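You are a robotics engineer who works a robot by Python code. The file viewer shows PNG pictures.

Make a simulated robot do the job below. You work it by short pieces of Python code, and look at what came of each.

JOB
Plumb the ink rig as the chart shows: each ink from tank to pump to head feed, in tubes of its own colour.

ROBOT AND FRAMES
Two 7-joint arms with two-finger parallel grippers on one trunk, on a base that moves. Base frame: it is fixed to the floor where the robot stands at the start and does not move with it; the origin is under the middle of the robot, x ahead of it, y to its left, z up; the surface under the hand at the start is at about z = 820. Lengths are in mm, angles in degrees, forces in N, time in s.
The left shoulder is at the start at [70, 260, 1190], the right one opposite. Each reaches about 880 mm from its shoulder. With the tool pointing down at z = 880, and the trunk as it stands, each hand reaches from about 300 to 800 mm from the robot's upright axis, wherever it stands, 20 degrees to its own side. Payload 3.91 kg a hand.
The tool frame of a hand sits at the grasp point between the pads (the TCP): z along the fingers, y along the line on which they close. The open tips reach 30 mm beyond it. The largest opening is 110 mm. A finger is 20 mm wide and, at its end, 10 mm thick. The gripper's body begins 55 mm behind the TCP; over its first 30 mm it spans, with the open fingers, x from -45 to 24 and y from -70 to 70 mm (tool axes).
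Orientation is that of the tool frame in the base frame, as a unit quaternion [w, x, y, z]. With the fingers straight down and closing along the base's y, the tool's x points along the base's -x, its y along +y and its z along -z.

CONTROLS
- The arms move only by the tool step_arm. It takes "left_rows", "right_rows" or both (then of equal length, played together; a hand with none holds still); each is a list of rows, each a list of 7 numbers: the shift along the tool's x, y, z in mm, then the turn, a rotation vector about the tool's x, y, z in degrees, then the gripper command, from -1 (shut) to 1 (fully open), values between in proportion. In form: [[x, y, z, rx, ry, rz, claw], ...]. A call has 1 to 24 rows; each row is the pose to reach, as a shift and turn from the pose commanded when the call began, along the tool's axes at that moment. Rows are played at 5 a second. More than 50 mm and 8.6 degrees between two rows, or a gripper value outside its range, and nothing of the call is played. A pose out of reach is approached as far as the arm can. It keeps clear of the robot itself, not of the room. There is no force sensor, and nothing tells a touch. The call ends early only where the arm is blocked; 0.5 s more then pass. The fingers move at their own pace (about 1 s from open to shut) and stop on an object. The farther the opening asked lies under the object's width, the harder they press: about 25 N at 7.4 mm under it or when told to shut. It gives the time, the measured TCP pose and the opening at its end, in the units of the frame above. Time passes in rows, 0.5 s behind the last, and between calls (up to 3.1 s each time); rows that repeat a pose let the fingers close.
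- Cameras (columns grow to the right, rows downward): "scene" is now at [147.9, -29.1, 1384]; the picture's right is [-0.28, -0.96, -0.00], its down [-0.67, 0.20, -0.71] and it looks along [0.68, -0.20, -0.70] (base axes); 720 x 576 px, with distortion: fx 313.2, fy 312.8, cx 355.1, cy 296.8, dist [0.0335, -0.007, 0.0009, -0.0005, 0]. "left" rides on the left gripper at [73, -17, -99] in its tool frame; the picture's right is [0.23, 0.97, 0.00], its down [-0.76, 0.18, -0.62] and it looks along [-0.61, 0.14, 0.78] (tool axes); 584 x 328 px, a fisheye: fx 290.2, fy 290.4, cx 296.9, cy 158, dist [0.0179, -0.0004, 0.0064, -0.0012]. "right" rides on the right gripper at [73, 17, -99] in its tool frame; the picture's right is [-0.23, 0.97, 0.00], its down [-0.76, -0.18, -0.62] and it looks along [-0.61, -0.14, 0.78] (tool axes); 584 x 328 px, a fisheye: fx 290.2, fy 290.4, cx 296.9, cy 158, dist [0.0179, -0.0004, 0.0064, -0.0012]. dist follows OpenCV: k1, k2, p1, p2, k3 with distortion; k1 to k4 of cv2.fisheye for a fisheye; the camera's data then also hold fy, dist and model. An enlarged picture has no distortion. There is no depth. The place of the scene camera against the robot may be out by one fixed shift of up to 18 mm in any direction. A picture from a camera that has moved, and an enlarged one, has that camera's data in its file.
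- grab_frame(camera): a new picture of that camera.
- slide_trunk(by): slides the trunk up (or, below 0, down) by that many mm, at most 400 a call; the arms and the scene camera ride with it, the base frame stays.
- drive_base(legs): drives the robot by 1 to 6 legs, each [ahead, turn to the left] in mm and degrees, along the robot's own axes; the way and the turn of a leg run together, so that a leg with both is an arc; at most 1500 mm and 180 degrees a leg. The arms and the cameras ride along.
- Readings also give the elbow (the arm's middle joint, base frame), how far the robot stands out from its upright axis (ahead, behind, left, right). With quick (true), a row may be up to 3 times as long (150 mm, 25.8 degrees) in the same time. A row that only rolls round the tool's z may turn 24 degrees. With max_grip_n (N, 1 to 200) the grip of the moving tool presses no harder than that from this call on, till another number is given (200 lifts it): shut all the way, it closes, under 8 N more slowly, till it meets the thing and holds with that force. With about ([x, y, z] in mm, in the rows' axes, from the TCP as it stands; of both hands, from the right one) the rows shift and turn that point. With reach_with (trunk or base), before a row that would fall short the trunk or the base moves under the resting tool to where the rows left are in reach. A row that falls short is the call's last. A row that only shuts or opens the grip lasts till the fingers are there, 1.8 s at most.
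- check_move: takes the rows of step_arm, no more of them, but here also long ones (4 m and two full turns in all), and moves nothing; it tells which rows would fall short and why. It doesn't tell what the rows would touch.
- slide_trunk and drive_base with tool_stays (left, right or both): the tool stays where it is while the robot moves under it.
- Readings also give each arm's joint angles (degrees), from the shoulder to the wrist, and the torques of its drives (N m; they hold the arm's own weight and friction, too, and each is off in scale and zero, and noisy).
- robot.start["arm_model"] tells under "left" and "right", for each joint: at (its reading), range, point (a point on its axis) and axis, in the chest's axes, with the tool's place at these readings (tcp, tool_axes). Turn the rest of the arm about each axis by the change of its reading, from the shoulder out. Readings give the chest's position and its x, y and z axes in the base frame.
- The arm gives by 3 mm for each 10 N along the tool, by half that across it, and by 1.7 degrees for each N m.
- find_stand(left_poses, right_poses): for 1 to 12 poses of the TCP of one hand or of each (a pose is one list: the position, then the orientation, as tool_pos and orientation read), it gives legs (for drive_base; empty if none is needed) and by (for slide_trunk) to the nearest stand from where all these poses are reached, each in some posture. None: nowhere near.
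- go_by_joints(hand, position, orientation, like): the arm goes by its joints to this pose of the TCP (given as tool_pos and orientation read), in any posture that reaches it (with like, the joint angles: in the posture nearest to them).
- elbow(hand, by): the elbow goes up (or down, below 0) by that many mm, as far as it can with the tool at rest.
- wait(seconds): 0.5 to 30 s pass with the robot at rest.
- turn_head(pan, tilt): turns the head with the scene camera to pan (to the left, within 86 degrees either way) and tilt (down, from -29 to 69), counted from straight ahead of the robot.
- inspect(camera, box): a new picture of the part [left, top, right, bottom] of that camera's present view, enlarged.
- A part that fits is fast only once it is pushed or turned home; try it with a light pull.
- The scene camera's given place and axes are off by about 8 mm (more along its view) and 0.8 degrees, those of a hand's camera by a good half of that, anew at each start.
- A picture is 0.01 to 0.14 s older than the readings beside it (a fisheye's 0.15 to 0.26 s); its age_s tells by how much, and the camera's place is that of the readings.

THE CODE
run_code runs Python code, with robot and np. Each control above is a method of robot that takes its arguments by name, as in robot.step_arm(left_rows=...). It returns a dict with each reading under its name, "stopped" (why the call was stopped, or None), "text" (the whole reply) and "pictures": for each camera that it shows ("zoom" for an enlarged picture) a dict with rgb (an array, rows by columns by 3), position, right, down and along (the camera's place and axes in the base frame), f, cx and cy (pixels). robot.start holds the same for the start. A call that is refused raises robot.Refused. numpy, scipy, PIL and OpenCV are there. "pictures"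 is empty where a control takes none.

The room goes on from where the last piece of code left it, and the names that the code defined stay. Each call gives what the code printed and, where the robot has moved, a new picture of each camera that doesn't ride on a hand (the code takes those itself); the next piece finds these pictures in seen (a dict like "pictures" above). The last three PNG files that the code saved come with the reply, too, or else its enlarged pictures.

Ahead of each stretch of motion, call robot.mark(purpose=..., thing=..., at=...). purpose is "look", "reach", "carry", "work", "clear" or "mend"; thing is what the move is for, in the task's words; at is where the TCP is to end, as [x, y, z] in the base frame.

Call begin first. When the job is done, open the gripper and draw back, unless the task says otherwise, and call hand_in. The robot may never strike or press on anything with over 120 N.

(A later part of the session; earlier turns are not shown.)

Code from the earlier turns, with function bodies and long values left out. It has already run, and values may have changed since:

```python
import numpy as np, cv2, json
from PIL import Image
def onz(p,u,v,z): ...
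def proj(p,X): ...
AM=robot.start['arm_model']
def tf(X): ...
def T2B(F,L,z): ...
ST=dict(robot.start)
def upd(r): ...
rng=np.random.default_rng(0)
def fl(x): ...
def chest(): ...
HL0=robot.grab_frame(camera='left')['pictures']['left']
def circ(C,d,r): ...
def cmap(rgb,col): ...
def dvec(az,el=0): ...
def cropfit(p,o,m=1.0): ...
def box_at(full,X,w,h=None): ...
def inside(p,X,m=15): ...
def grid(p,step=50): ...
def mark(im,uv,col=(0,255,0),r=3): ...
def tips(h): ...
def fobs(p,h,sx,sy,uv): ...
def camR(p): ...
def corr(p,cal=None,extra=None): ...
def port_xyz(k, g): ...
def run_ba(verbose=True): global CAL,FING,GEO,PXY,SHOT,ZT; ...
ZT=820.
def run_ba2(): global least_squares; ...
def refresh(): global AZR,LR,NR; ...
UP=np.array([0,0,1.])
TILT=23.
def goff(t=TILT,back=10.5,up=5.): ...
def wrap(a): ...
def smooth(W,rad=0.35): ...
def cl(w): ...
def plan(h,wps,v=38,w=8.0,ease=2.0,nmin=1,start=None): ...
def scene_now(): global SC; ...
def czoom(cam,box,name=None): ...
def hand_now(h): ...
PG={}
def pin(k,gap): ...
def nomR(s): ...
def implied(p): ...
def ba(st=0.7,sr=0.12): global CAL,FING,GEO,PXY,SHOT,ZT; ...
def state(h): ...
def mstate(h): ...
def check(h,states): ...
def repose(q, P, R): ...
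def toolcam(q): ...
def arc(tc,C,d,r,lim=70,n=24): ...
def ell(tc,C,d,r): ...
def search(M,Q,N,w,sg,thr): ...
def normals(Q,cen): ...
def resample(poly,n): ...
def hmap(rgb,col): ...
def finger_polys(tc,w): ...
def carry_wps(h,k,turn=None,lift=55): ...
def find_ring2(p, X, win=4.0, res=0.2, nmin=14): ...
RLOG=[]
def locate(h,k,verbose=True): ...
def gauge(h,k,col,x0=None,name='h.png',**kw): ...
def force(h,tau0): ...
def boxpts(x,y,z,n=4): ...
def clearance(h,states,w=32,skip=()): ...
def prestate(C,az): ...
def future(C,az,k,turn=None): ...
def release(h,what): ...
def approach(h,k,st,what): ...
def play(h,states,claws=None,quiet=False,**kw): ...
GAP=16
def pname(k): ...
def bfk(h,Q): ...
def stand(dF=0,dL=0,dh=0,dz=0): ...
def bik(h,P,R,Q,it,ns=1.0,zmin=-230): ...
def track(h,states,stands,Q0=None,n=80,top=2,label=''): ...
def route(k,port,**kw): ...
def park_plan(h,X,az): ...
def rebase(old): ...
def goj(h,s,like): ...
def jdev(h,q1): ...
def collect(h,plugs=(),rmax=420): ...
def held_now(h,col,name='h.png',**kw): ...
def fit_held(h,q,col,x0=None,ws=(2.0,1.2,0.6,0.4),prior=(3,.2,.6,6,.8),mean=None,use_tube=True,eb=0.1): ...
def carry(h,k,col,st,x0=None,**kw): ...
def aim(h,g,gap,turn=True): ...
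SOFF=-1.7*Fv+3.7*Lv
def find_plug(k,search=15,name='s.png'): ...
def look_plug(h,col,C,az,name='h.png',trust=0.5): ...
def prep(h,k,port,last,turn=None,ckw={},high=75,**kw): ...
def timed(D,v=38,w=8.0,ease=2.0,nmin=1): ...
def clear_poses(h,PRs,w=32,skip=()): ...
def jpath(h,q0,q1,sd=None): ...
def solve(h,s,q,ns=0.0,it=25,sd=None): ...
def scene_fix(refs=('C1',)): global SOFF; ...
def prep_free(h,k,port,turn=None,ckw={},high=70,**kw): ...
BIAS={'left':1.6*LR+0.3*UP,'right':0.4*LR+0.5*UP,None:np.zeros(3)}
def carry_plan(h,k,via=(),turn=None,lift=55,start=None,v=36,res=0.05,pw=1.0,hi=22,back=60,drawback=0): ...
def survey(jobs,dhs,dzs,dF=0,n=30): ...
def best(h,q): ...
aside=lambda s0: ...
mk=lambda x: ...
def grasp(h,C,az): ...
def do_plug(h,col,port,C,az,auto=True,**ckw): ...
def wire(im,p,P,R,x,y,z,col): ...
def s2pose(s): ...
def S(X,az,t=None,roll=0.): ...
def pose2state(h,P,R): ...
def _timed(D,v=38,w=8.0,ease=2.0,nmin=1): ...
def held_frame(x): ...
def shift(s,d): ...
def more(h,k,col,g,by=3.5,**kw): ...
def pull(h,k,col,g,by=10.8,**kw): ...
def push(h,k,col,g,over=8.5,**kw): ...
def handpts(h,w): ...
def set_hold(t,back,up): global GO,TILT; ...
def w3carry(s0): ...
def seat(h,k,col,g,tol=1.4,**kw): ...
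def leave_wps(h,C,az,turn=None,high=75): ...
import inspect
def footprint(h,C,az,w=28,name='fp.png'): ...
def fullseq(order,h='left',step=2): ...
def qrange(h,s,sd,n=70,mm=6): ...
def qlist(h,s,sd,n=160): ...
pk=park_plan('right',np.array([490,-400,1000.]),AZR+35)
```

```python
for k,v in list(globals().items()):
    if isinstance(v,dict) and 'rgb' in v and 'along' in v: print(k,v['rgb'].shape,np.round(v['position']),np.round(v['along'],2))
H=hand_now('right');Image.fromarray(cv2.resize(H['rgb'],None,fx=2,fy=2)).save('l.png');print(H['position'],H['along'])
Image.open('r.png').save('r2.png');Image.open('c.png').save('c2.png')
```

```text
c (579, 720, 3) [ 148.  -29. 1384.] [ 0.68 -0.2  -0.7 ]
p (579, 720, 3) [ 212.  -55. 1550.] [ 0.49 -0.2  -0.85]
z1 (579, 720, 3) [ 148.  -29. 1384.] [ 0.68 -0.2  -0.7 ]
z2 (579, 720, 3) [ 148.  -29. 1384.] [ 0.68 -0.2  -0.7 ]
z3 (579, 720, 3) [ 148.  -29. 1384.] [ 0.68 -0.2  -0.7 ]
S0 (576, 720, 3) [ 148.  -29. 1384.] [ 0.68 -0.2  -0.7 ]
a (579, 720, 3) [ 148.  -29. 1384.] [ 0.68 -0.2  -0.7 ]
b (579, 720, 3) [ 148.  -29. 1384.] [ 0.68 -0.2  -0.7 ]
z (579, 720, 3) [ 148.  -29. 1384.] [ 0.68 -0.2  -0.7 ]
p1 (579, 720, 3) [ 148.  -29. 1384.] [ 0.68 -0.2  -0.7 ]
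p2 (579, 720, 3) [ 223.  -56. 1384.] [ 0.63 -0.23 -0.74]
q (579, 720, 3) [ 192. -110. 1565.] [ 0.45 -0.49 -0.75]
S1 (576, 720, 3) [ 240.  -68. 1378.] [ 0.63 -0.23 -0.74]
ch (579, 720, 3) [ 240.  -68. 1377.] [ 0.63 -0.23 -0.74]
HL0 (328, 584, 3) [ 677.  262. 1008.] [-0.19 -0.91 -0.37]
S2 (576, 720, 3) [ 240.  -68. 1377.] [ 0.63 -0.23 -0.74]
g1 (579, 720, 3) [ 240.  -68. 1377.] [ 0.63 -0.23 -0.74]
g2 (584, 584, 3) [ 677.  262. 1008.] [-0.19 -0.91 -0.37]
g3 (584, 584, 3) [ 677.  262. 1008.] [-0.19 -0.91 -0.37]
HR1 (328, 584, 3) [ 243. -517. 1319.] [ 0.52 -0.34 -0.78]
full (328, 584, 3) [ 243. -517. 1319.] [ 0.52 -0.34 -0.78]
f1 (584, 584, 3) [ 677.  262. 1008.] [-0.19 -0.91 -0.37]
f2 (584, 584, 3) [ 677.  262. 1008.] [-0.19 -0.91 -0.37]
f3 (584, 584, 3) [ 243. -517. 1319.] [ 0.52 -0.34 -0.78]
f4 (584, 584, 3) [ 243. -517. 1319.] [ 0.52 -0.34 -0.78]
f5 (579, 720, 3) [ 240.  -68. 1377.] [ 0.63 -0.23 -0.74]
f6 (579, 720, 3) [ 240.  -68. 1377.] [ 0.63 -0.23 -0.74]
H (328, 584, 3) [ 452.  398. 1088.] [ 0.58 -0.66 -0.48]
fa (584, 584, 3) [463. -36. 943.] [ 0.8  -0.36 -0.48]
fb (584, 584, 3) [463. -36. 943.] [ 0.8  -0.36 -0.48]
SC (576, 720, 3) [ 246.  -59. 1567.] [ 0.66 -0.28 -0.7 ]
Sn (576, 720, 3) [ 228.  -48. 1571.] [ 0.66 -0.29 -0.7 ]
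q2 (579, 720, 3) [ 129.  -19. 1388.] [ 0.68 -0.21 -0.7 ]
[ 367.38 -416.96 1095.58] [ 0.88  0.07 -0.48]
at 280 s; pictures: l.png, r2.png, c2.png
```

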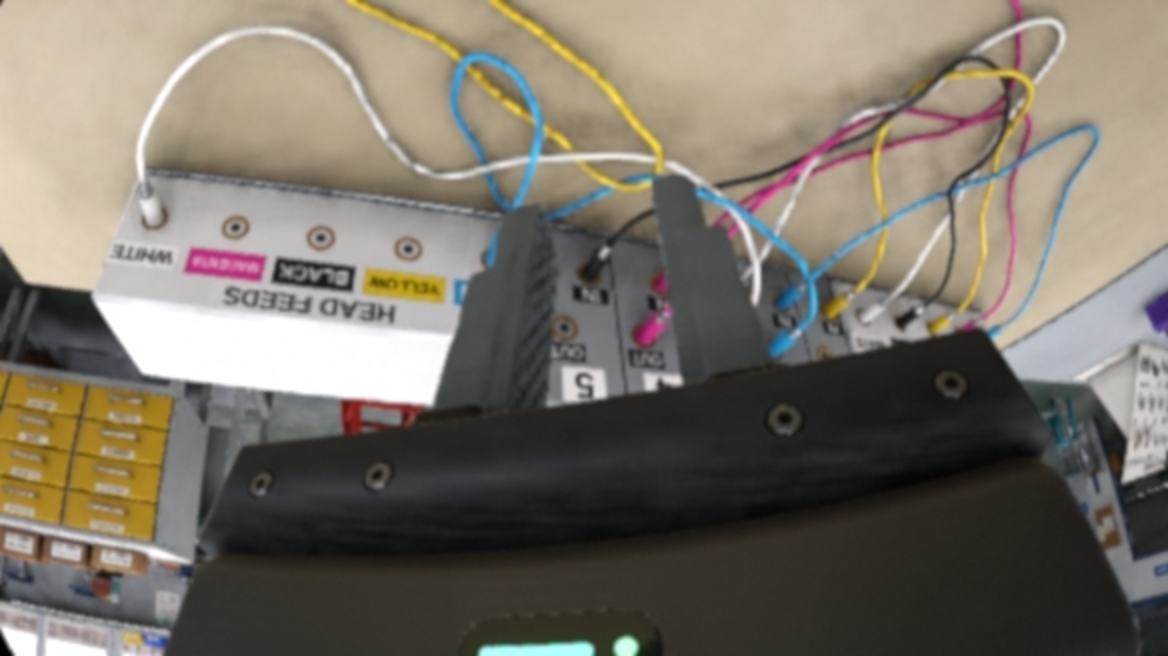

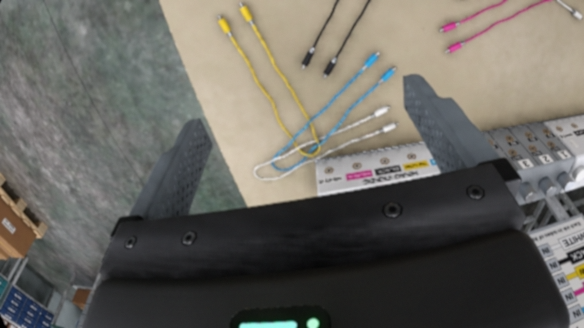

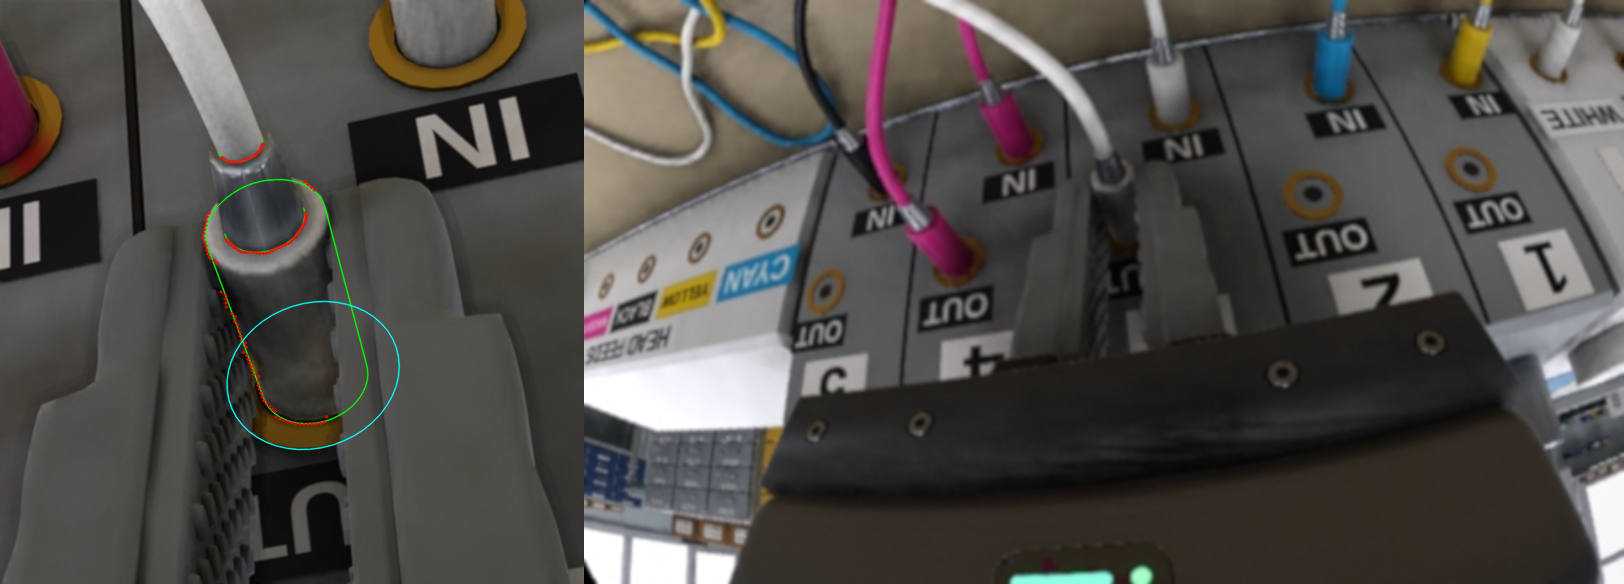

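```python
Image.fromarray(cv2.resize(HL0['rgb'],None,fx=2,fy=2)).save('l.png');Image.open('left0.png').save('r2.png')
```

```text
at 280 s; pictures: l.png, r2.png
```

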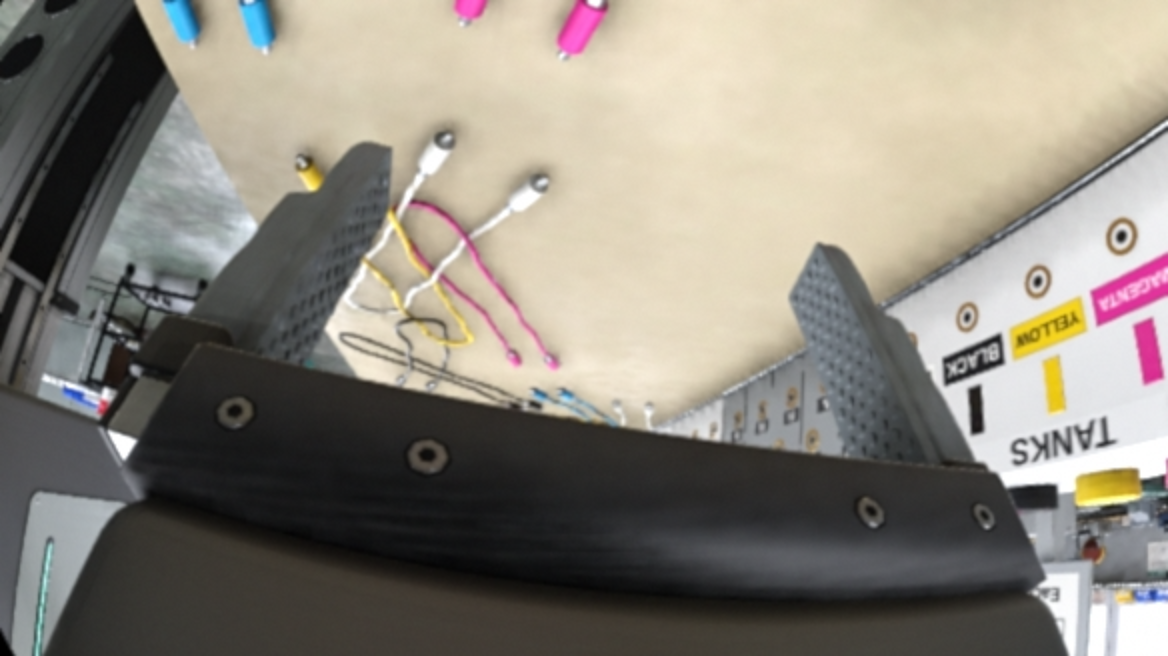

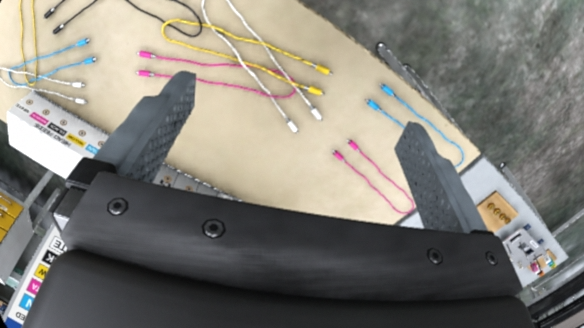

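```python
robot.mark(purpose='reach',thing='second black tube, first plug',at=fl(s2pose(S(*PG['K4']))[0]))
old=chest();r=upd(robot.drive_base(legs=[[0,-70]]));print(r['stopped'],r['time_s'],ST['robot x, y, heading']);rebase(old)
r=upd(robot.turn_head(pan=26,tilt=46));print(r['stopped'])
s=state('left');print(tf(s[:3]),wrap(s[3]-AZR),s[4:],ST['left_joint angles'])
```

```text
None 283.2 [101.9, -20.1, -71.1]
left ridden vs read [-0.71  1.57 -0.3 ] [-0.13  0.11  0.04]
right ridden vs read [ 1.52 -0.86 -1.28] [0.2  0.11 0.08]
None
[ 630.59  -90.64 1000.61] -107.1863283621901 [22.94  0.01] [72.4, 72.0, -91.4, 123.9, -54.5, -10.8, 78.2]
at 285 s; pictures: scene
```

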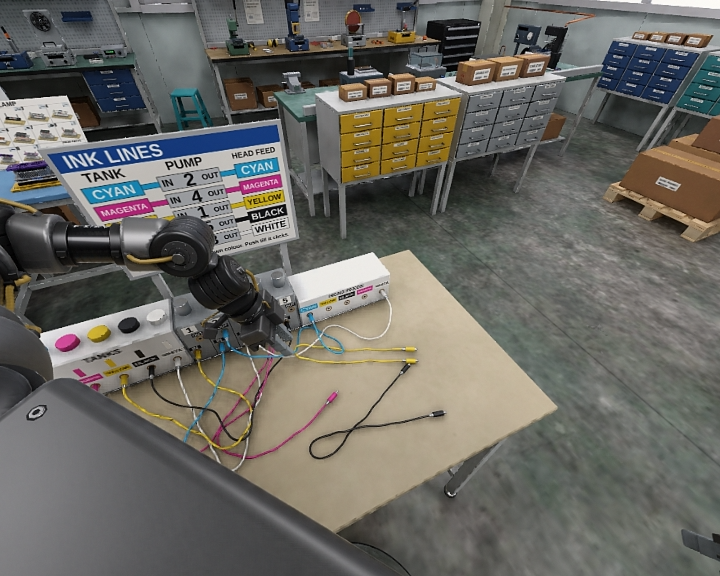

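```python
scene_fix(('K3','M4','Y4'));print(tf(SOFF))
Sn=scene_now()
czoom('scene',[275,310,375,390],'z1.png');czoom('scene',[170,350,330,478],'z2.png');czoom('scene',[290,320,460,470],'z3.png')
```

```text
K3 offset [-2.77 -6.77  0.  ]
M4 offset [-2.83 -6.52  0.  ]
Y4 offset [-2.89 -6.37  0.  ]
[-2.83 -6.55  0.  ]
at 285 s; pictures: z1.png, z2.png, z3.png
```

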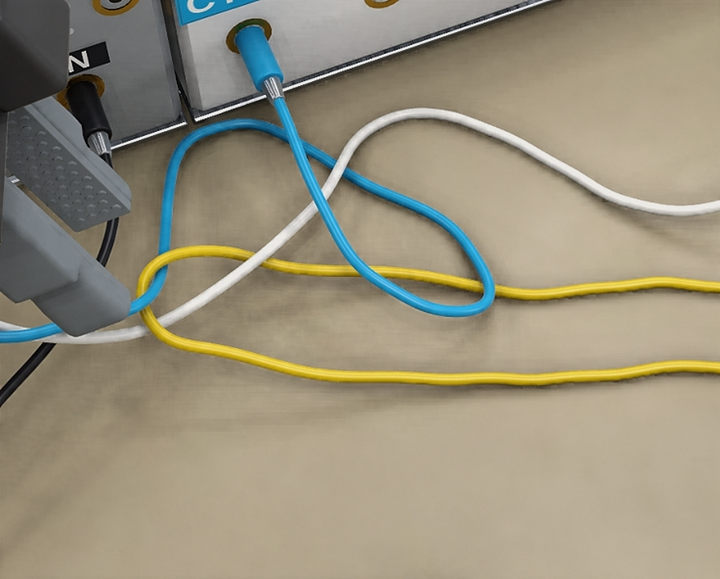

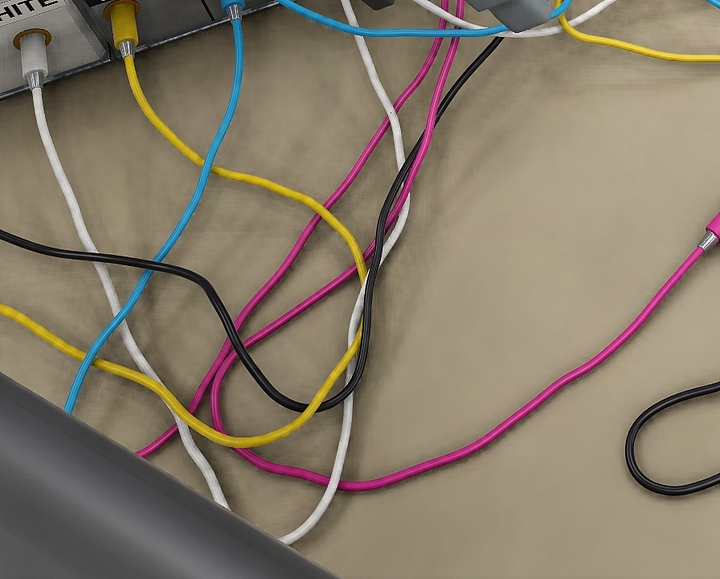

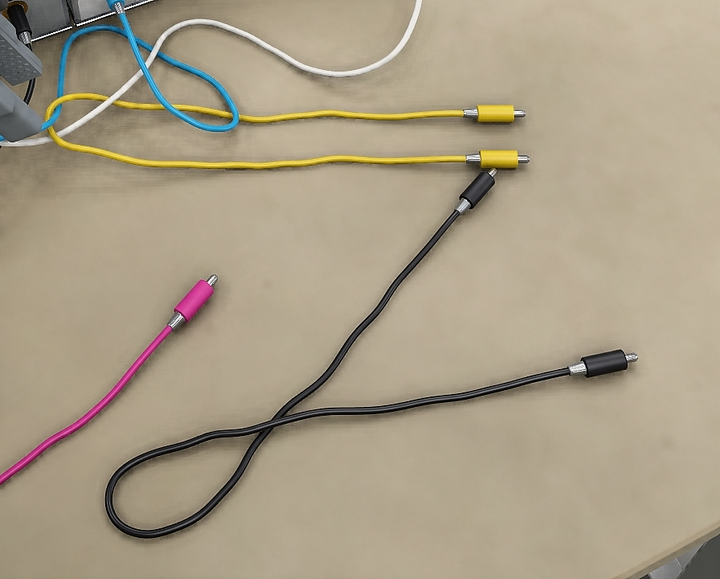

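```python
def carry_plan(h,k,via=(),turn=None,lift=55,start=None,v=36,res=0.05,pw=1.0,hi=22,back=60,drawback=0,roll=0):
    s0=state(h) if start is None else start;az1=s0[3]+(wrap(AZR-s0[3]) if turn is None else turn+wrap(AZR-s0[3]-turn))
    pts=[s0[:3]+lift*UP-drawback*dvec(s0[3])]+[np.array(x) for x in via]+[pin(k,GAP+back)+UP*hi]
    if len(pts)==2: pts.insert(1,(pts[0]+pts[1])/2)
    d=np.r_[0,np.cumsum([np.linalg.norm(b_-a_) for a_,b_ in zip(pts[:-1],pts[1:])])];d=(d/d[-1])**pw
    return plan(h,[S(x,s0[3]+u*(1-res)*(az1-s0[3]),TILT,roll*u) for x,u in zip(pts,d)]+[S(pin(k,GAP)+BIAS[h],az1,TILT,roll)],v=v,start=s0)
def future(h,s0,port,ckw):
    fut=[s0]+list(carry_plan(h,port,start=s0,**ckw));fut.append(S(pin(port,-9),fut[-1][3],TILT,ckw.get('roll',0)));return fut
def prep(h,k,port,last,turn=None,ckw={},high=75,**kw):
    C,az=PG[k];st=plan(h,leave_wps(h,C,az,turn,high),**kw);az=st[-1][3];fut=future(h,S(C,az),port,ckw)
    print(len(st),clearance(h,st,skip=[last]));a_=check(h,st);b_=check(h,list(st[1::3])+[st[-1]]+fut[:1]+fut[1:-1:2]+fut[-1:]);print(a_,'|',b_)
    print('carry',len(fut),clearance(h,fut[:-1],11))
    return st,a_==b_=='every row is in reach'
def prep_free(h,k,port,turn=None,ckw={},high=70,**kw):
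    C,az=PG[k];s0=state(h);az=s0[3]+(wrap(az-s0[3]) if turn is None else turn+wrap(az-s0[3]-turn))
    st=plan(h,[S(C+high*UP-20*dvec(az),az),prestate(C,az)],**kw);fut=future(h,S(C,az),port,ckw)
    print(len(st),clearance(h,st));a_=check(h,st);b_=check(h,list(st[1::3])+[st[-1]]+fut[:1]+fut[1:-1:2]+fut[-1:]);print(a_,'|',b_)
    print('carry',len(fut),clearance(h,fut[:-1],11))
    return st,a_==b_=='every row is in reach'
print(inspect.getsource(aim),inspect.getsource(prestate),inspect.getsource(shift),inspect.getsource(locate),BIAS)
zc=czoom('scene',[275,310,375,390]);z3=czoom('scene',[290,320,460,470])
ya=[(720,285),(610,287),(540,295),(480,286),(400,273),(290,270),(240,254),(190,251),(155,265),(143,295),(152,325),(185,345),(240,355),(320,374),(450,379),(560,377),(660,368),(720,367)]
Y=np.array([onz(zc,u,v,ZT+3) for u,v in ya]);print(np.round([tf(y)[:2] for y in Y]).tolist());print(np.linalg.norm(np.diff(Y,axis=0),axis=1).cumsum(),np.linalg.norm(Y[0]-PG['Y4'][0]),np.linalg.norm(Y[-1]-PG['Y3'][0]))
Y3kw=dict(lift=70,hi=18,res=.1,back=55,via=[T2B(670,-150,ZT+165)])
st,ok=prep_free('left','Y3','O1',ckw=Y3kw)
```

```text
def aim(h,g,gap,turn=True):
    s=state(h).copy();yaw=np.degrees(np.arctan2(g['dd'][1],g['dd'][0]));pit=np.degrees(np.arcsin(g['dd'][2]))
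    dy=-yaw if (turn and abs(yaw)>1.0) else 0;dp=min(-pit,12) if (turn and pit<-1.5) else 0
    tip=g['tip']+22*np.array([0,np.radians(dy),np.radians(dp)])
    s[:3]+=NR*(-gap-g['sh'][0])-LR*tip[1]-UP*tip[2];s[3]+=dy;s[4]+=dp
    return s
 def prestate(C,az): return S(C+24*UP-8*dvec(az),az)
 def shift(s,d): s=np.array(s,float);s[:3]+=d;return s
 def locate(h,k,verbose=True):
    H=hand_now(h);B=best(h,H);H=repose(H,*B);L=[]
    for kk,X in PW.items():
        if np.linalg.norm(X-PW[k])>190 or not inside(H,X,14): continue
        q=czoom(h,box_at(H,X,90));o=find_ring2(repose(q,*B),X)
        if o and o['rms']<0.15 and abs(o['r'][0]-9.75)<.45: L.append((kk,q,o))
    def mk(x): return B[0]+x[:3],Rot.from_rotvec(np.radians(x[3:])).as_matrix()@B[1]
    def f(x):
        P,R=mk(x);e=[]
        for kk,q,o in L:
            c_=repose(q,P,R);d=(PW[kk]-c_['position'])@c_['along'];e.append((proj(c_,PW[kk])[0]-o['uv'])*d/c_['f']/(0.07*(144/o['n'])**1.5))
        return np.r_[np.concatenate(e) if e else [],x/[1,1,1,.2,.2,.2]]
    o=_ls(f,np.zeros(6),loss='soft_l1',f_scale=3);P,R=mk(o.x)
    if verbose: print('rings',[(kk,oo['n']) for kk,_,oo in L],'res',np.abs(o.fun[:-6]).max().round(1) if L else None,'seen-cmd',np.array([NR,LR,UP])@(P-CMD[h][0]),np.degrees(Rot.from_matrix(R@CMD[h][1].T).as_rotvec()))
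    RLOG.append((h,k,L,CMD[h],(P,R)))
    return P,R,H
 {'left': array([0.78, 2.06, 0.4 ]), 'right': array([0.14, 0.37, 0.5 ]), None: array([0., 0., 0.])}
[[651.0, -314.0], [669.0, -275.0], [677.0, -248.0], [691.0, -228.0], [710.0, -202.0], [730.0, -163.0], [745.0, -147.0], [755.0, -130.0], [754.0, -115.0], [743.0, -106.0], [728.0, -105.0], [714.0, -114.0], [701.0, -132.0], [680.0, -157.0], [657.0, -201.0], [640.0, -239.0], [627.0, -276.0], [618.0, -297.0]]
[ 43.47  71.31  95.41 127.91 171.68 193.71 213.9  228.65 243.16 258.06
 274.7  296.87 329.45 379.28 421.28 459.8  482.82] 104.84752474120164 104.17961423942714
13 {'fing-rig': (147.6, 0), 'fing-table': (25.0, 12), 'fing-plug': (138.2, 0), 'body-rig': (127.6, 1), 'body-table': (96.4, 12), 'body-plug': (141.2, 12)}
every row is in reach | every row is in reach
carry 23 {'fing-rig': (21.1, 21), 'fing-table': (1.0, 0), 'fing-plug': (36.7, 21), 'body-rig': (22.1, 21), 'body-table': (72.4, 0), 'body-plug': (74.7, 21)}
at 285 s; pictures: scene, 1204_zoom.png, 1205_zoom.png
```

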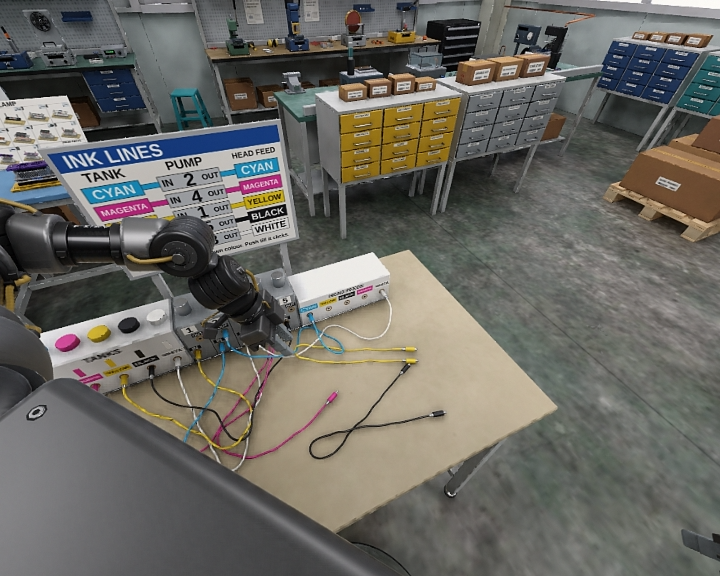

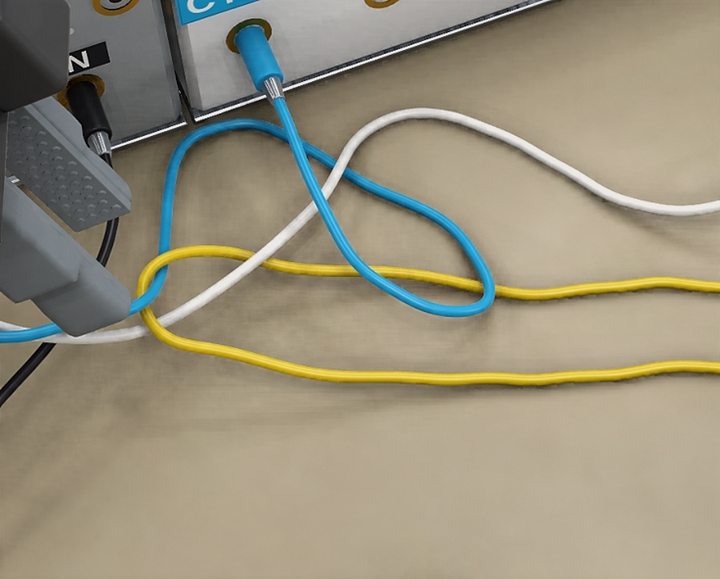

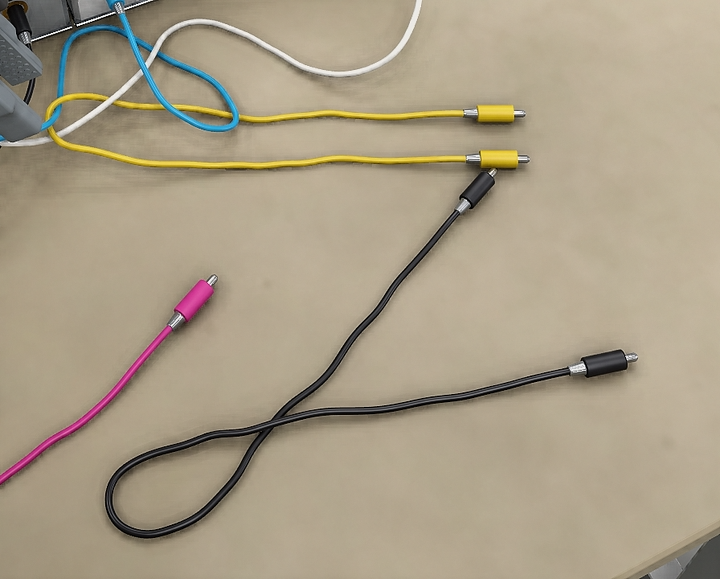

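```python
H=hand_now('left');im=cv2.resize(H['rgb'],None,fx=3,fy=3);C,az=PG['Y3']
for (up,bk),colr in (((24,8),(0,255,0)),((24,36),(255,0,0)),((36,40),(0,0,255))):
    c_=repose(H,*s2pose(S(C+up*UP-bk*dvec(az),az)))
    pts=np.vstack([circ(C+a*dvec(az),dvec(az),6) for a in(-13,13)]);uv=(proj(c_,pts)*3).astype(np.int32)
    cv2.polylines(im,[cv2.convexHull(uv)],True,colr,1)
Image.fromarray(im[100:600,500:1300]).save('l.png')
```

```text
at 285 s; pictures: l.png
```

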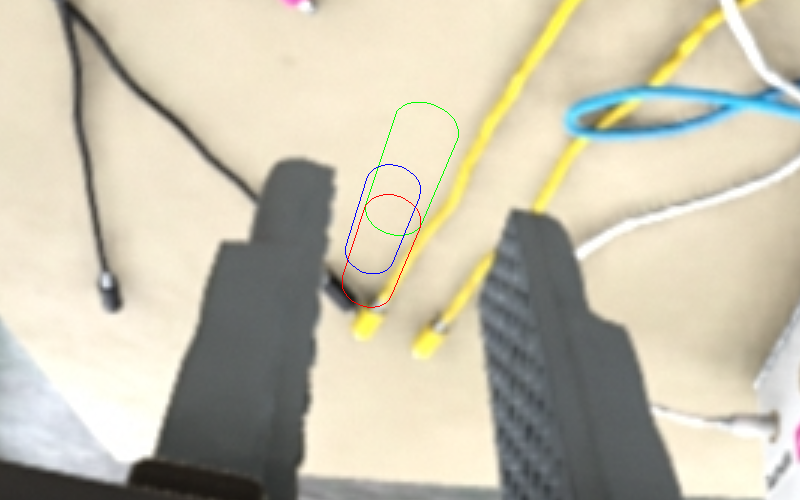

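```python
C,az=PG['Y3'];s0=state('left');az=s0[3]+wrap(az-s0[3])
st=plan('left',[S(C+80*UP-90*dvec(az),az),S(C+26*UP-44*dvec(az),az)]);print(len(st),check('left',st))
C,az=approach('left','Y3',st,'second yellow tube, first plug');print(tf(C),wrap(az-AZR));footprint('left',C-36*dvec(az),az)
```

```text
12 every row is in reach
left rows 12 t 287.5 err [-0.18 -0.07 -0.73  0.02 -0.19  0.12] w 28.0 q [ 64.  25. -95.  69. -46.  -6.  62.]
hand cam: along 2.85 side -2.00 daz 0.3 rms 0.15 n 79 best-cmd [-0.64 -0.91 -0.54]
[ 570.33 -390.18  825.3 ] -115.02682388482958
30 [9.4 1.5 1.5 9.4]
20 [18.6 10.7 10.7 18.6]
at 288 s; pictures: scene, h.png, fp.png
```

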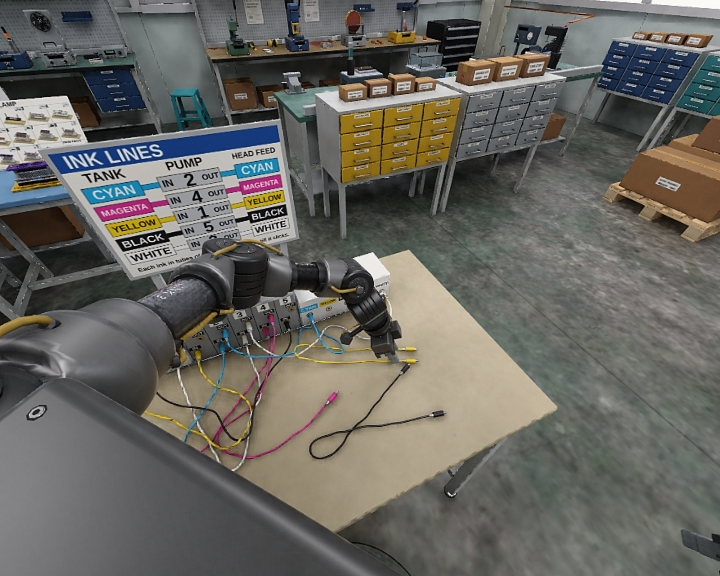

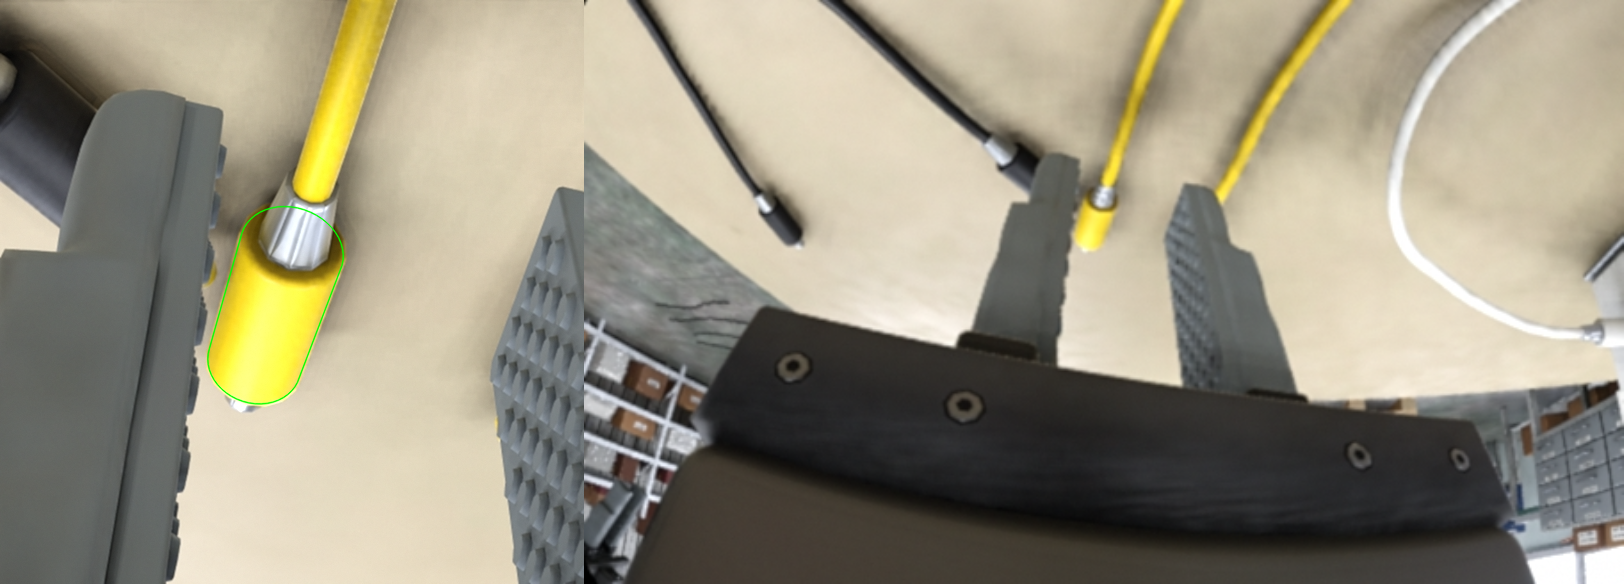

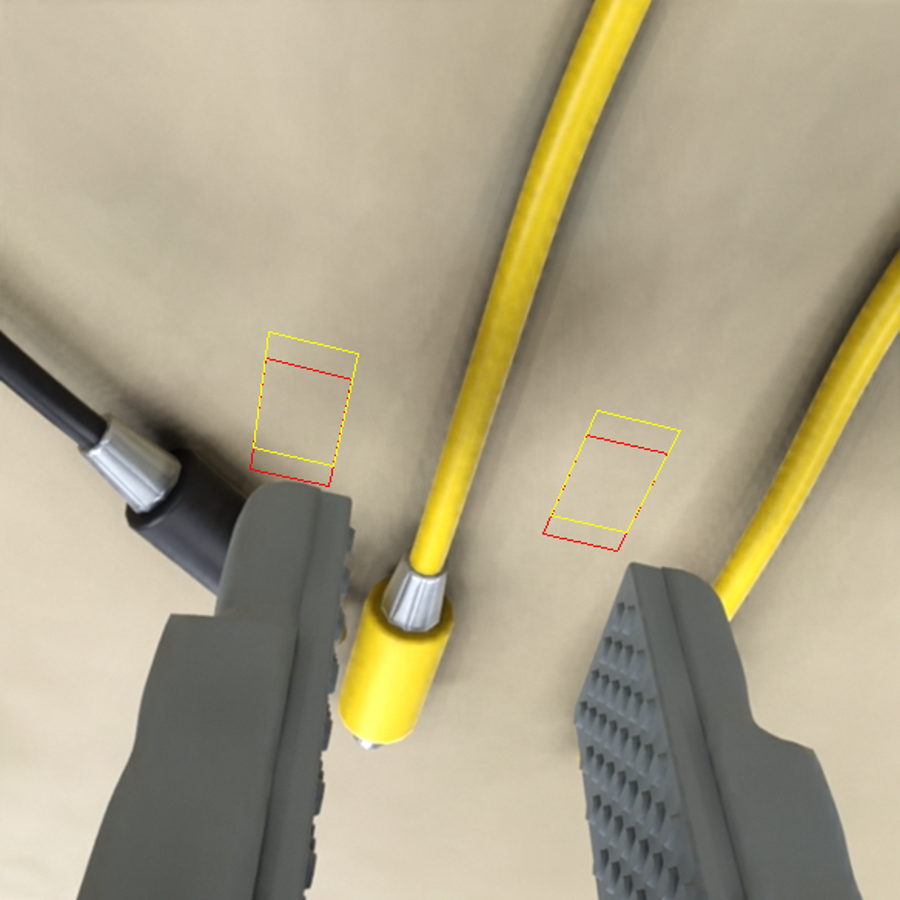

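```python
rows_=[(18,43,19),(6,41,13),(-1.5,37,10),(-2.3,28,10),(-2.3,16,10),(-2,5,12),(-.9,.5,18),(0,0,23)]
st=[S(C+u*UP-b*dvec(az),az,t) for u,b,t in rows_];print(clearance('left',st,24),check('left',st))
play('left',st,cl(24))
H=hand_now('left');B=best('left',H);H=repose(H,*B);p=czoom('left',box_at(H,C,150),'z.png')
```

```text
{'fing-rig': (180.8, 0), 'fing-table': (1.5, 7), 'fing-plug': (162.3, 2), 'body-rig': (145.9, 0), 'body-table': (72.9, 7), 'body-plug': (136.5, 7)} every row is in reach
left rows 8 t 289.6 err [-0.82 -0.59  0.14  0.23 -0.16 -0.24] w 24.1 q [ 64.  16. -97.  57. -43.  -3.  62.]
at 290 s; pictures: scene, z.png
```

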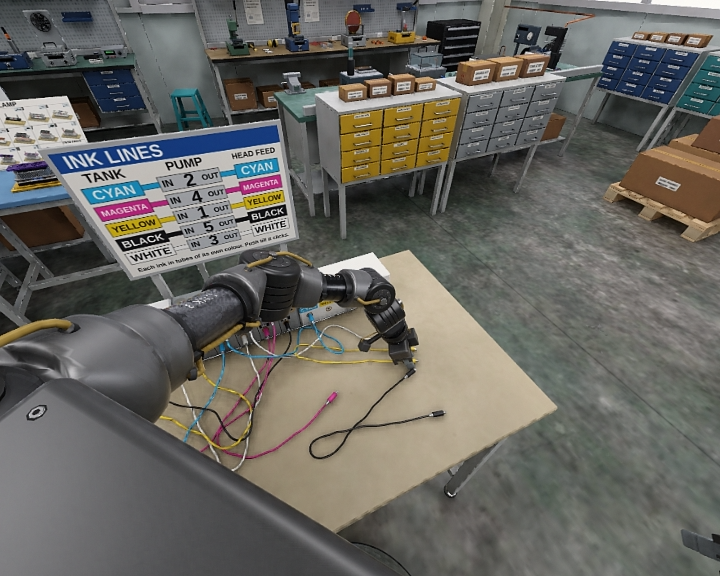

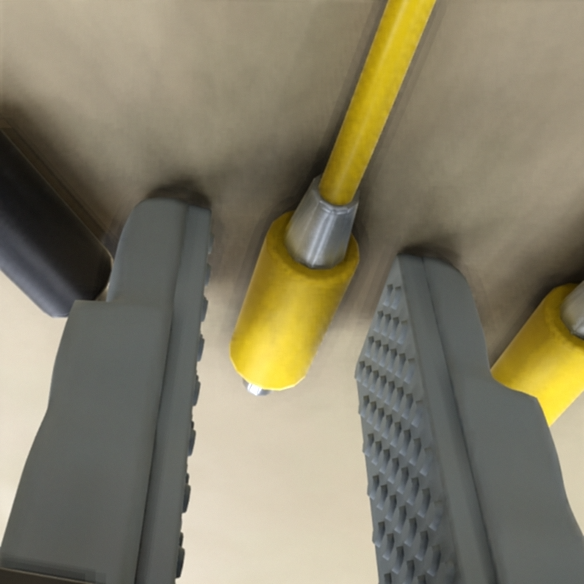

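```python
def close_carry(h,col,port,auto=True,**ckw):
    o=held_now(h,col,'a.png')
    assert abs(o['x'][0])<4.5 and abs(o['x'][3])<6 and o['rms']<0.16
    g=carry(h,port,col,carry_plan(h,port,**ckw),o['x'])
    if auto and np.hypot(*g['tip'][1:])<3.2 and np.abs(g['x']-o['x']).max()<2.5 and g['sh'][0]<-11.5 and len(RLOG[-1][2])>=3:
        Image.open('h.png').save('b.png');g=seat(h,port,col,g)
    return g
play('left',[state('left')],[-1.0])
g=close_carry('left','Y','O1',auto=False,v=32,**Y3kw)
```

```text
left rows 1 t 290.9 err [-1.09 -0.97  0.25  0.1  -0.09 -0.36] w 11.0 q [ 64.  16. -97.  57. -43.  -2.  61.]
held [-2.5   0.1   0.9   0.68 -0.37] (70, 35, 16) rms 0.035
23 {'fing-rig': (21.1, 22), 'fing-table': (9.3, 0), 'fing-plug': (36.7, 22), 'body-rig': (22.1, 22), 'body-table': (80.7, 0), 'body-plug': (74.7, 22)}
left rows 23 t 295.7 err [ 0.75  0.08  0.49 -0.01 -0.05  0.22] w 11.0 q [ 50.  81. -87. 110. -49. -40. 160.]
rings [('tK', 78), ('tW', 100), ('O1', 37), ('I2', 62), ('O2', 62), ('I3', 80), ('O3', 100), ('I4', 30), ('O4', 60)] res 0.5 seen-cmd [-0.97 -0.58  0.12] [ 0.07  0.07 -0.28]
held [-1.97 -0.19  0.32  1.1  -0.46] (64, 40, 9) rms 0.062 | shoulder [-18.98   1.22   1.05] tip [-9.99  1.11  1.21] yaw -0.7 pitch 1.0
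at 296 s; pictures: scene, a.png, h.png
```

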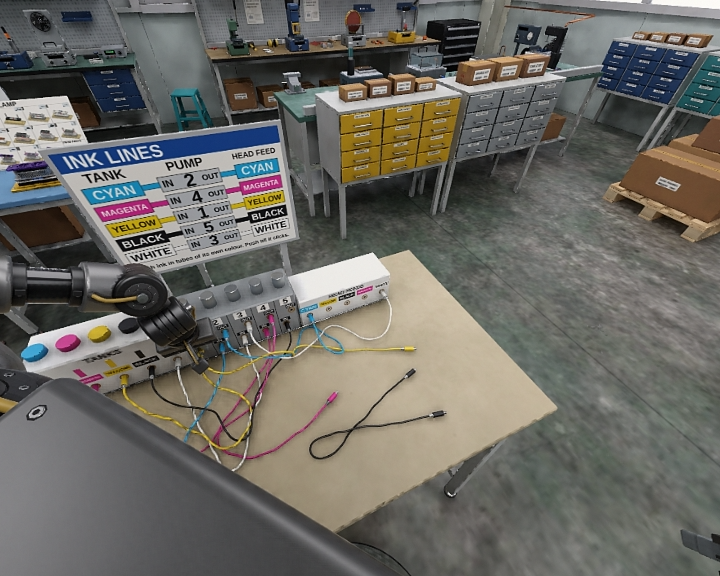

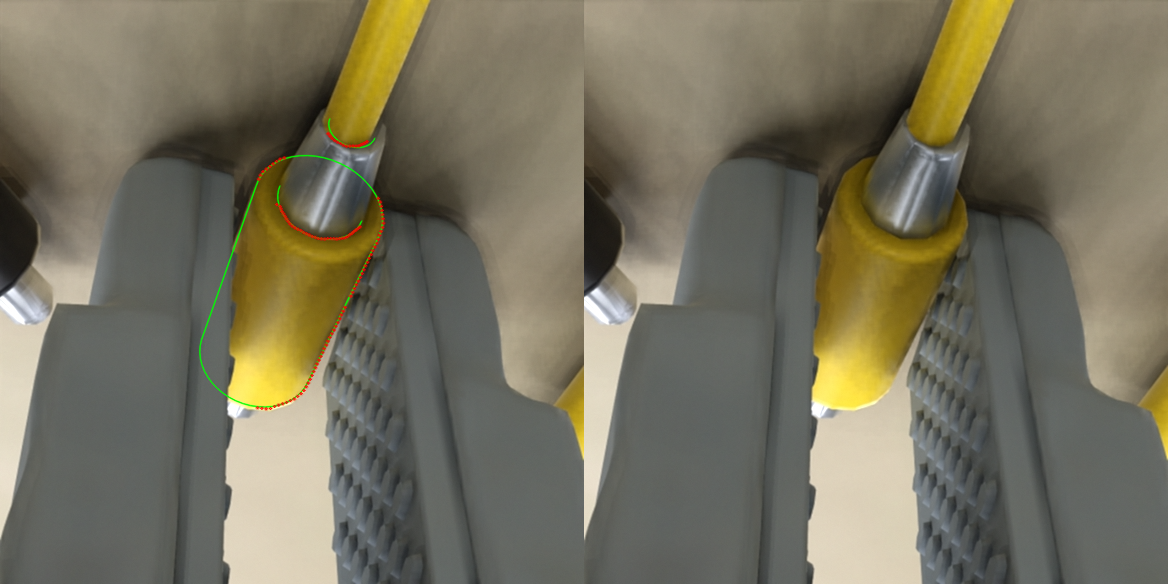

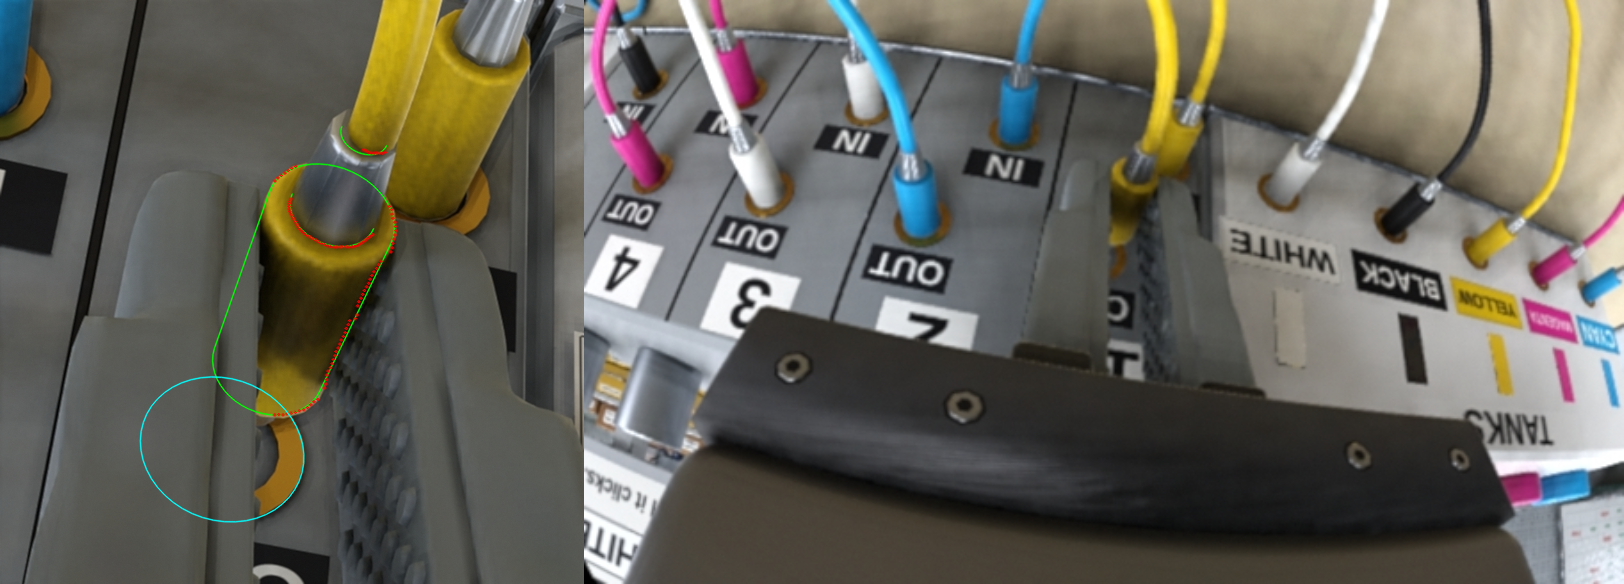

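```python
g=seat('left','O1','Y',g)
Sn=scene_now();czoom('scene',[200,300,440,440],'z.png')
```

```text
left rows 8 t 297.3 err [-8.32 -0.19  1.46 -0.07 -1.14  0.27] w 11.0 q [ 56.  80. -92. 106. -48. -35. 157.]
rings [('tK', 76), ('tW', 100), ('I1', 107), ('I2', 60), ('O2', 62), ('I3', 102), ('O3', 100), ('I4', 28), ('O4', 62)] res 0.6 seen-cmd [-8.28 -0.88 -0.6 ] [ 0.35  1.05 -0.23]
held [-2.27 -0.13  0.41  6.06  0.06] (61, 40, 11) rms 0.061 | shoulder [ 0.38 -0.01 -0.08] tip [ 9.34 -0.04  0.69] yaw -0.2 pitch 5.0
force [15.25 -0.24 -1.25]
left rows 3 t 298.2 err [ 3.72 -0.33  1.26  0.2   0.19  0.1 ] w 11.0 q [ 55.  81. -92. 107. -47. -37. 158.]
rings [('tK', 76), ('tW', 100), ('I1', 105), ('I2', 60), ('O2', 58), ('I3', 98), ('O3', 100), ('I4', 28), ('O4', 58)] res 0.8 seen-cmd [ 2.8  -0.97 -0.9 ] [-0.01  0.07  0.01]
held [-2.35 -0.07  0.51  4.15  0.19] (61, 40, 20) rms 0.067 | shoulder [ 0.39  0.08 -0.29] tip [9.37 0.12 0.35] yaw 0.2 pitch 4.1
force [-4.47 -0.52 -1.3 ]
HOLDS O1
at 298 s; pictures: scene, h.png, z.png
```

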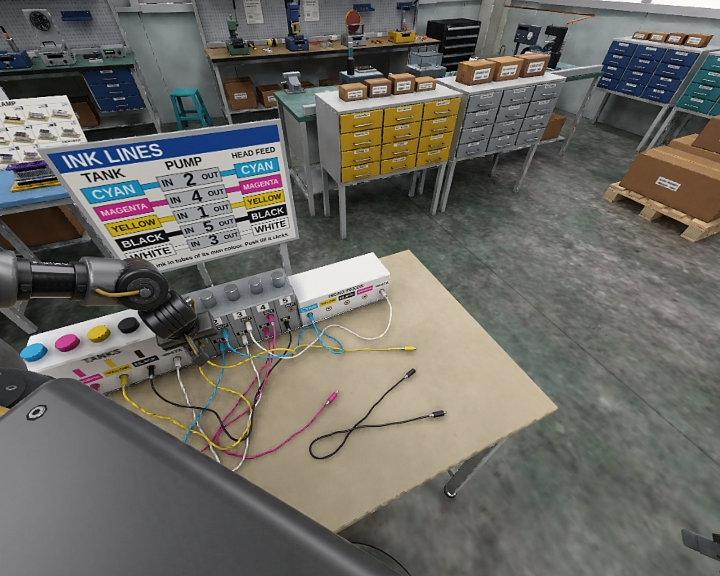

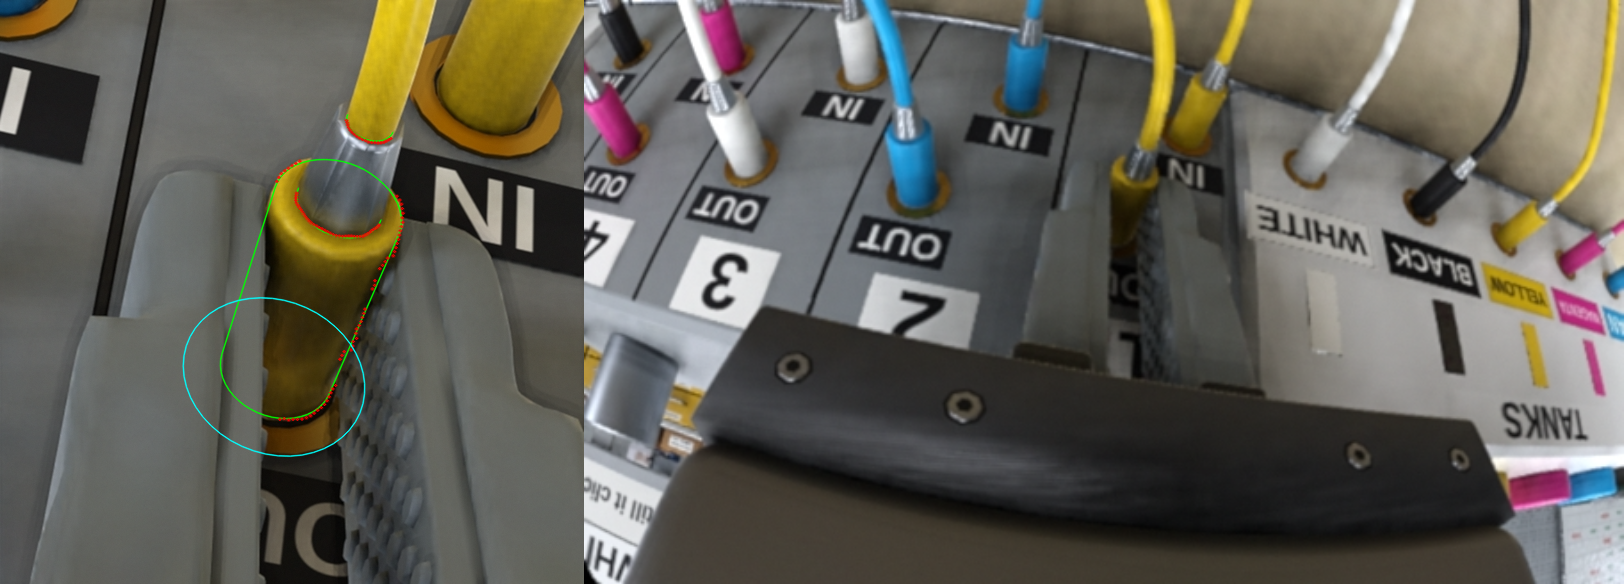

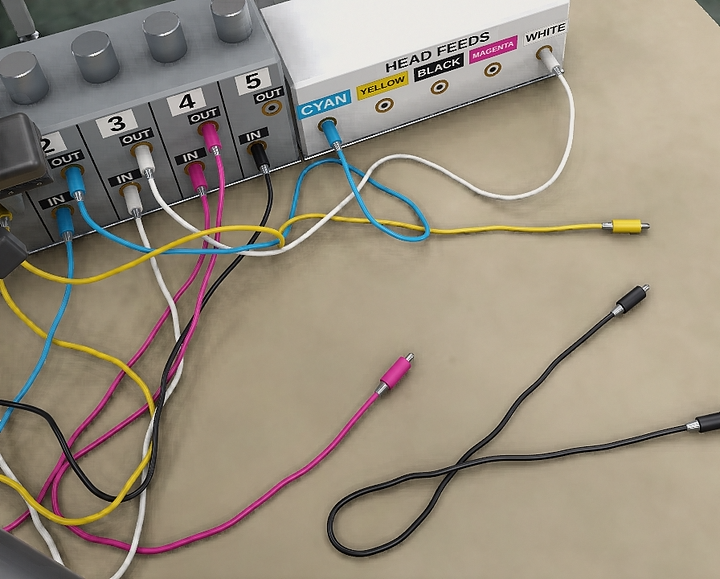

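```python
BIAS['left']=BIAS['left']-1.0*LR-0.6*UP
find_plug('Y4');find_plug('M4')
Y4kw=dict(lift=60,hi=22,res=.1,back=58,via=[T2B(650,-310,ZT+90)])
st,ok=prep('left','Y4','hY','O1',high=70,ckw=Y4kw);print(ok)
```

```text
Y4 scene [ 609.54 -407.76  824.77] az -114.2 moved 3.4 rms 0.09 n 85
M4 scene [ 564.84 -155.62  824.77] az -62.9 moved 0.3 rms 0.08 n 79
20 {'fing-rig': (9.2, 0), 'fing-table': (25.0, 19), 'fing-plug': (29.2, 0), 'body-rig': (12.5, 0), 'body-table': (96.4, 19), 'body-plug': (76.5, 0)}
every row is in reach | every row is in reach
carry 21 {'fing-rig': (21.1, 19), 'fing-table': (1.0, 0), 'fing-plug': (35.5, 19), 'body-rig': (34.5, 19), 'body-table': (72.4, 0), 'body-plug': (74.0, 19)}
True
at 298 s; pictures: scene, s.png
```

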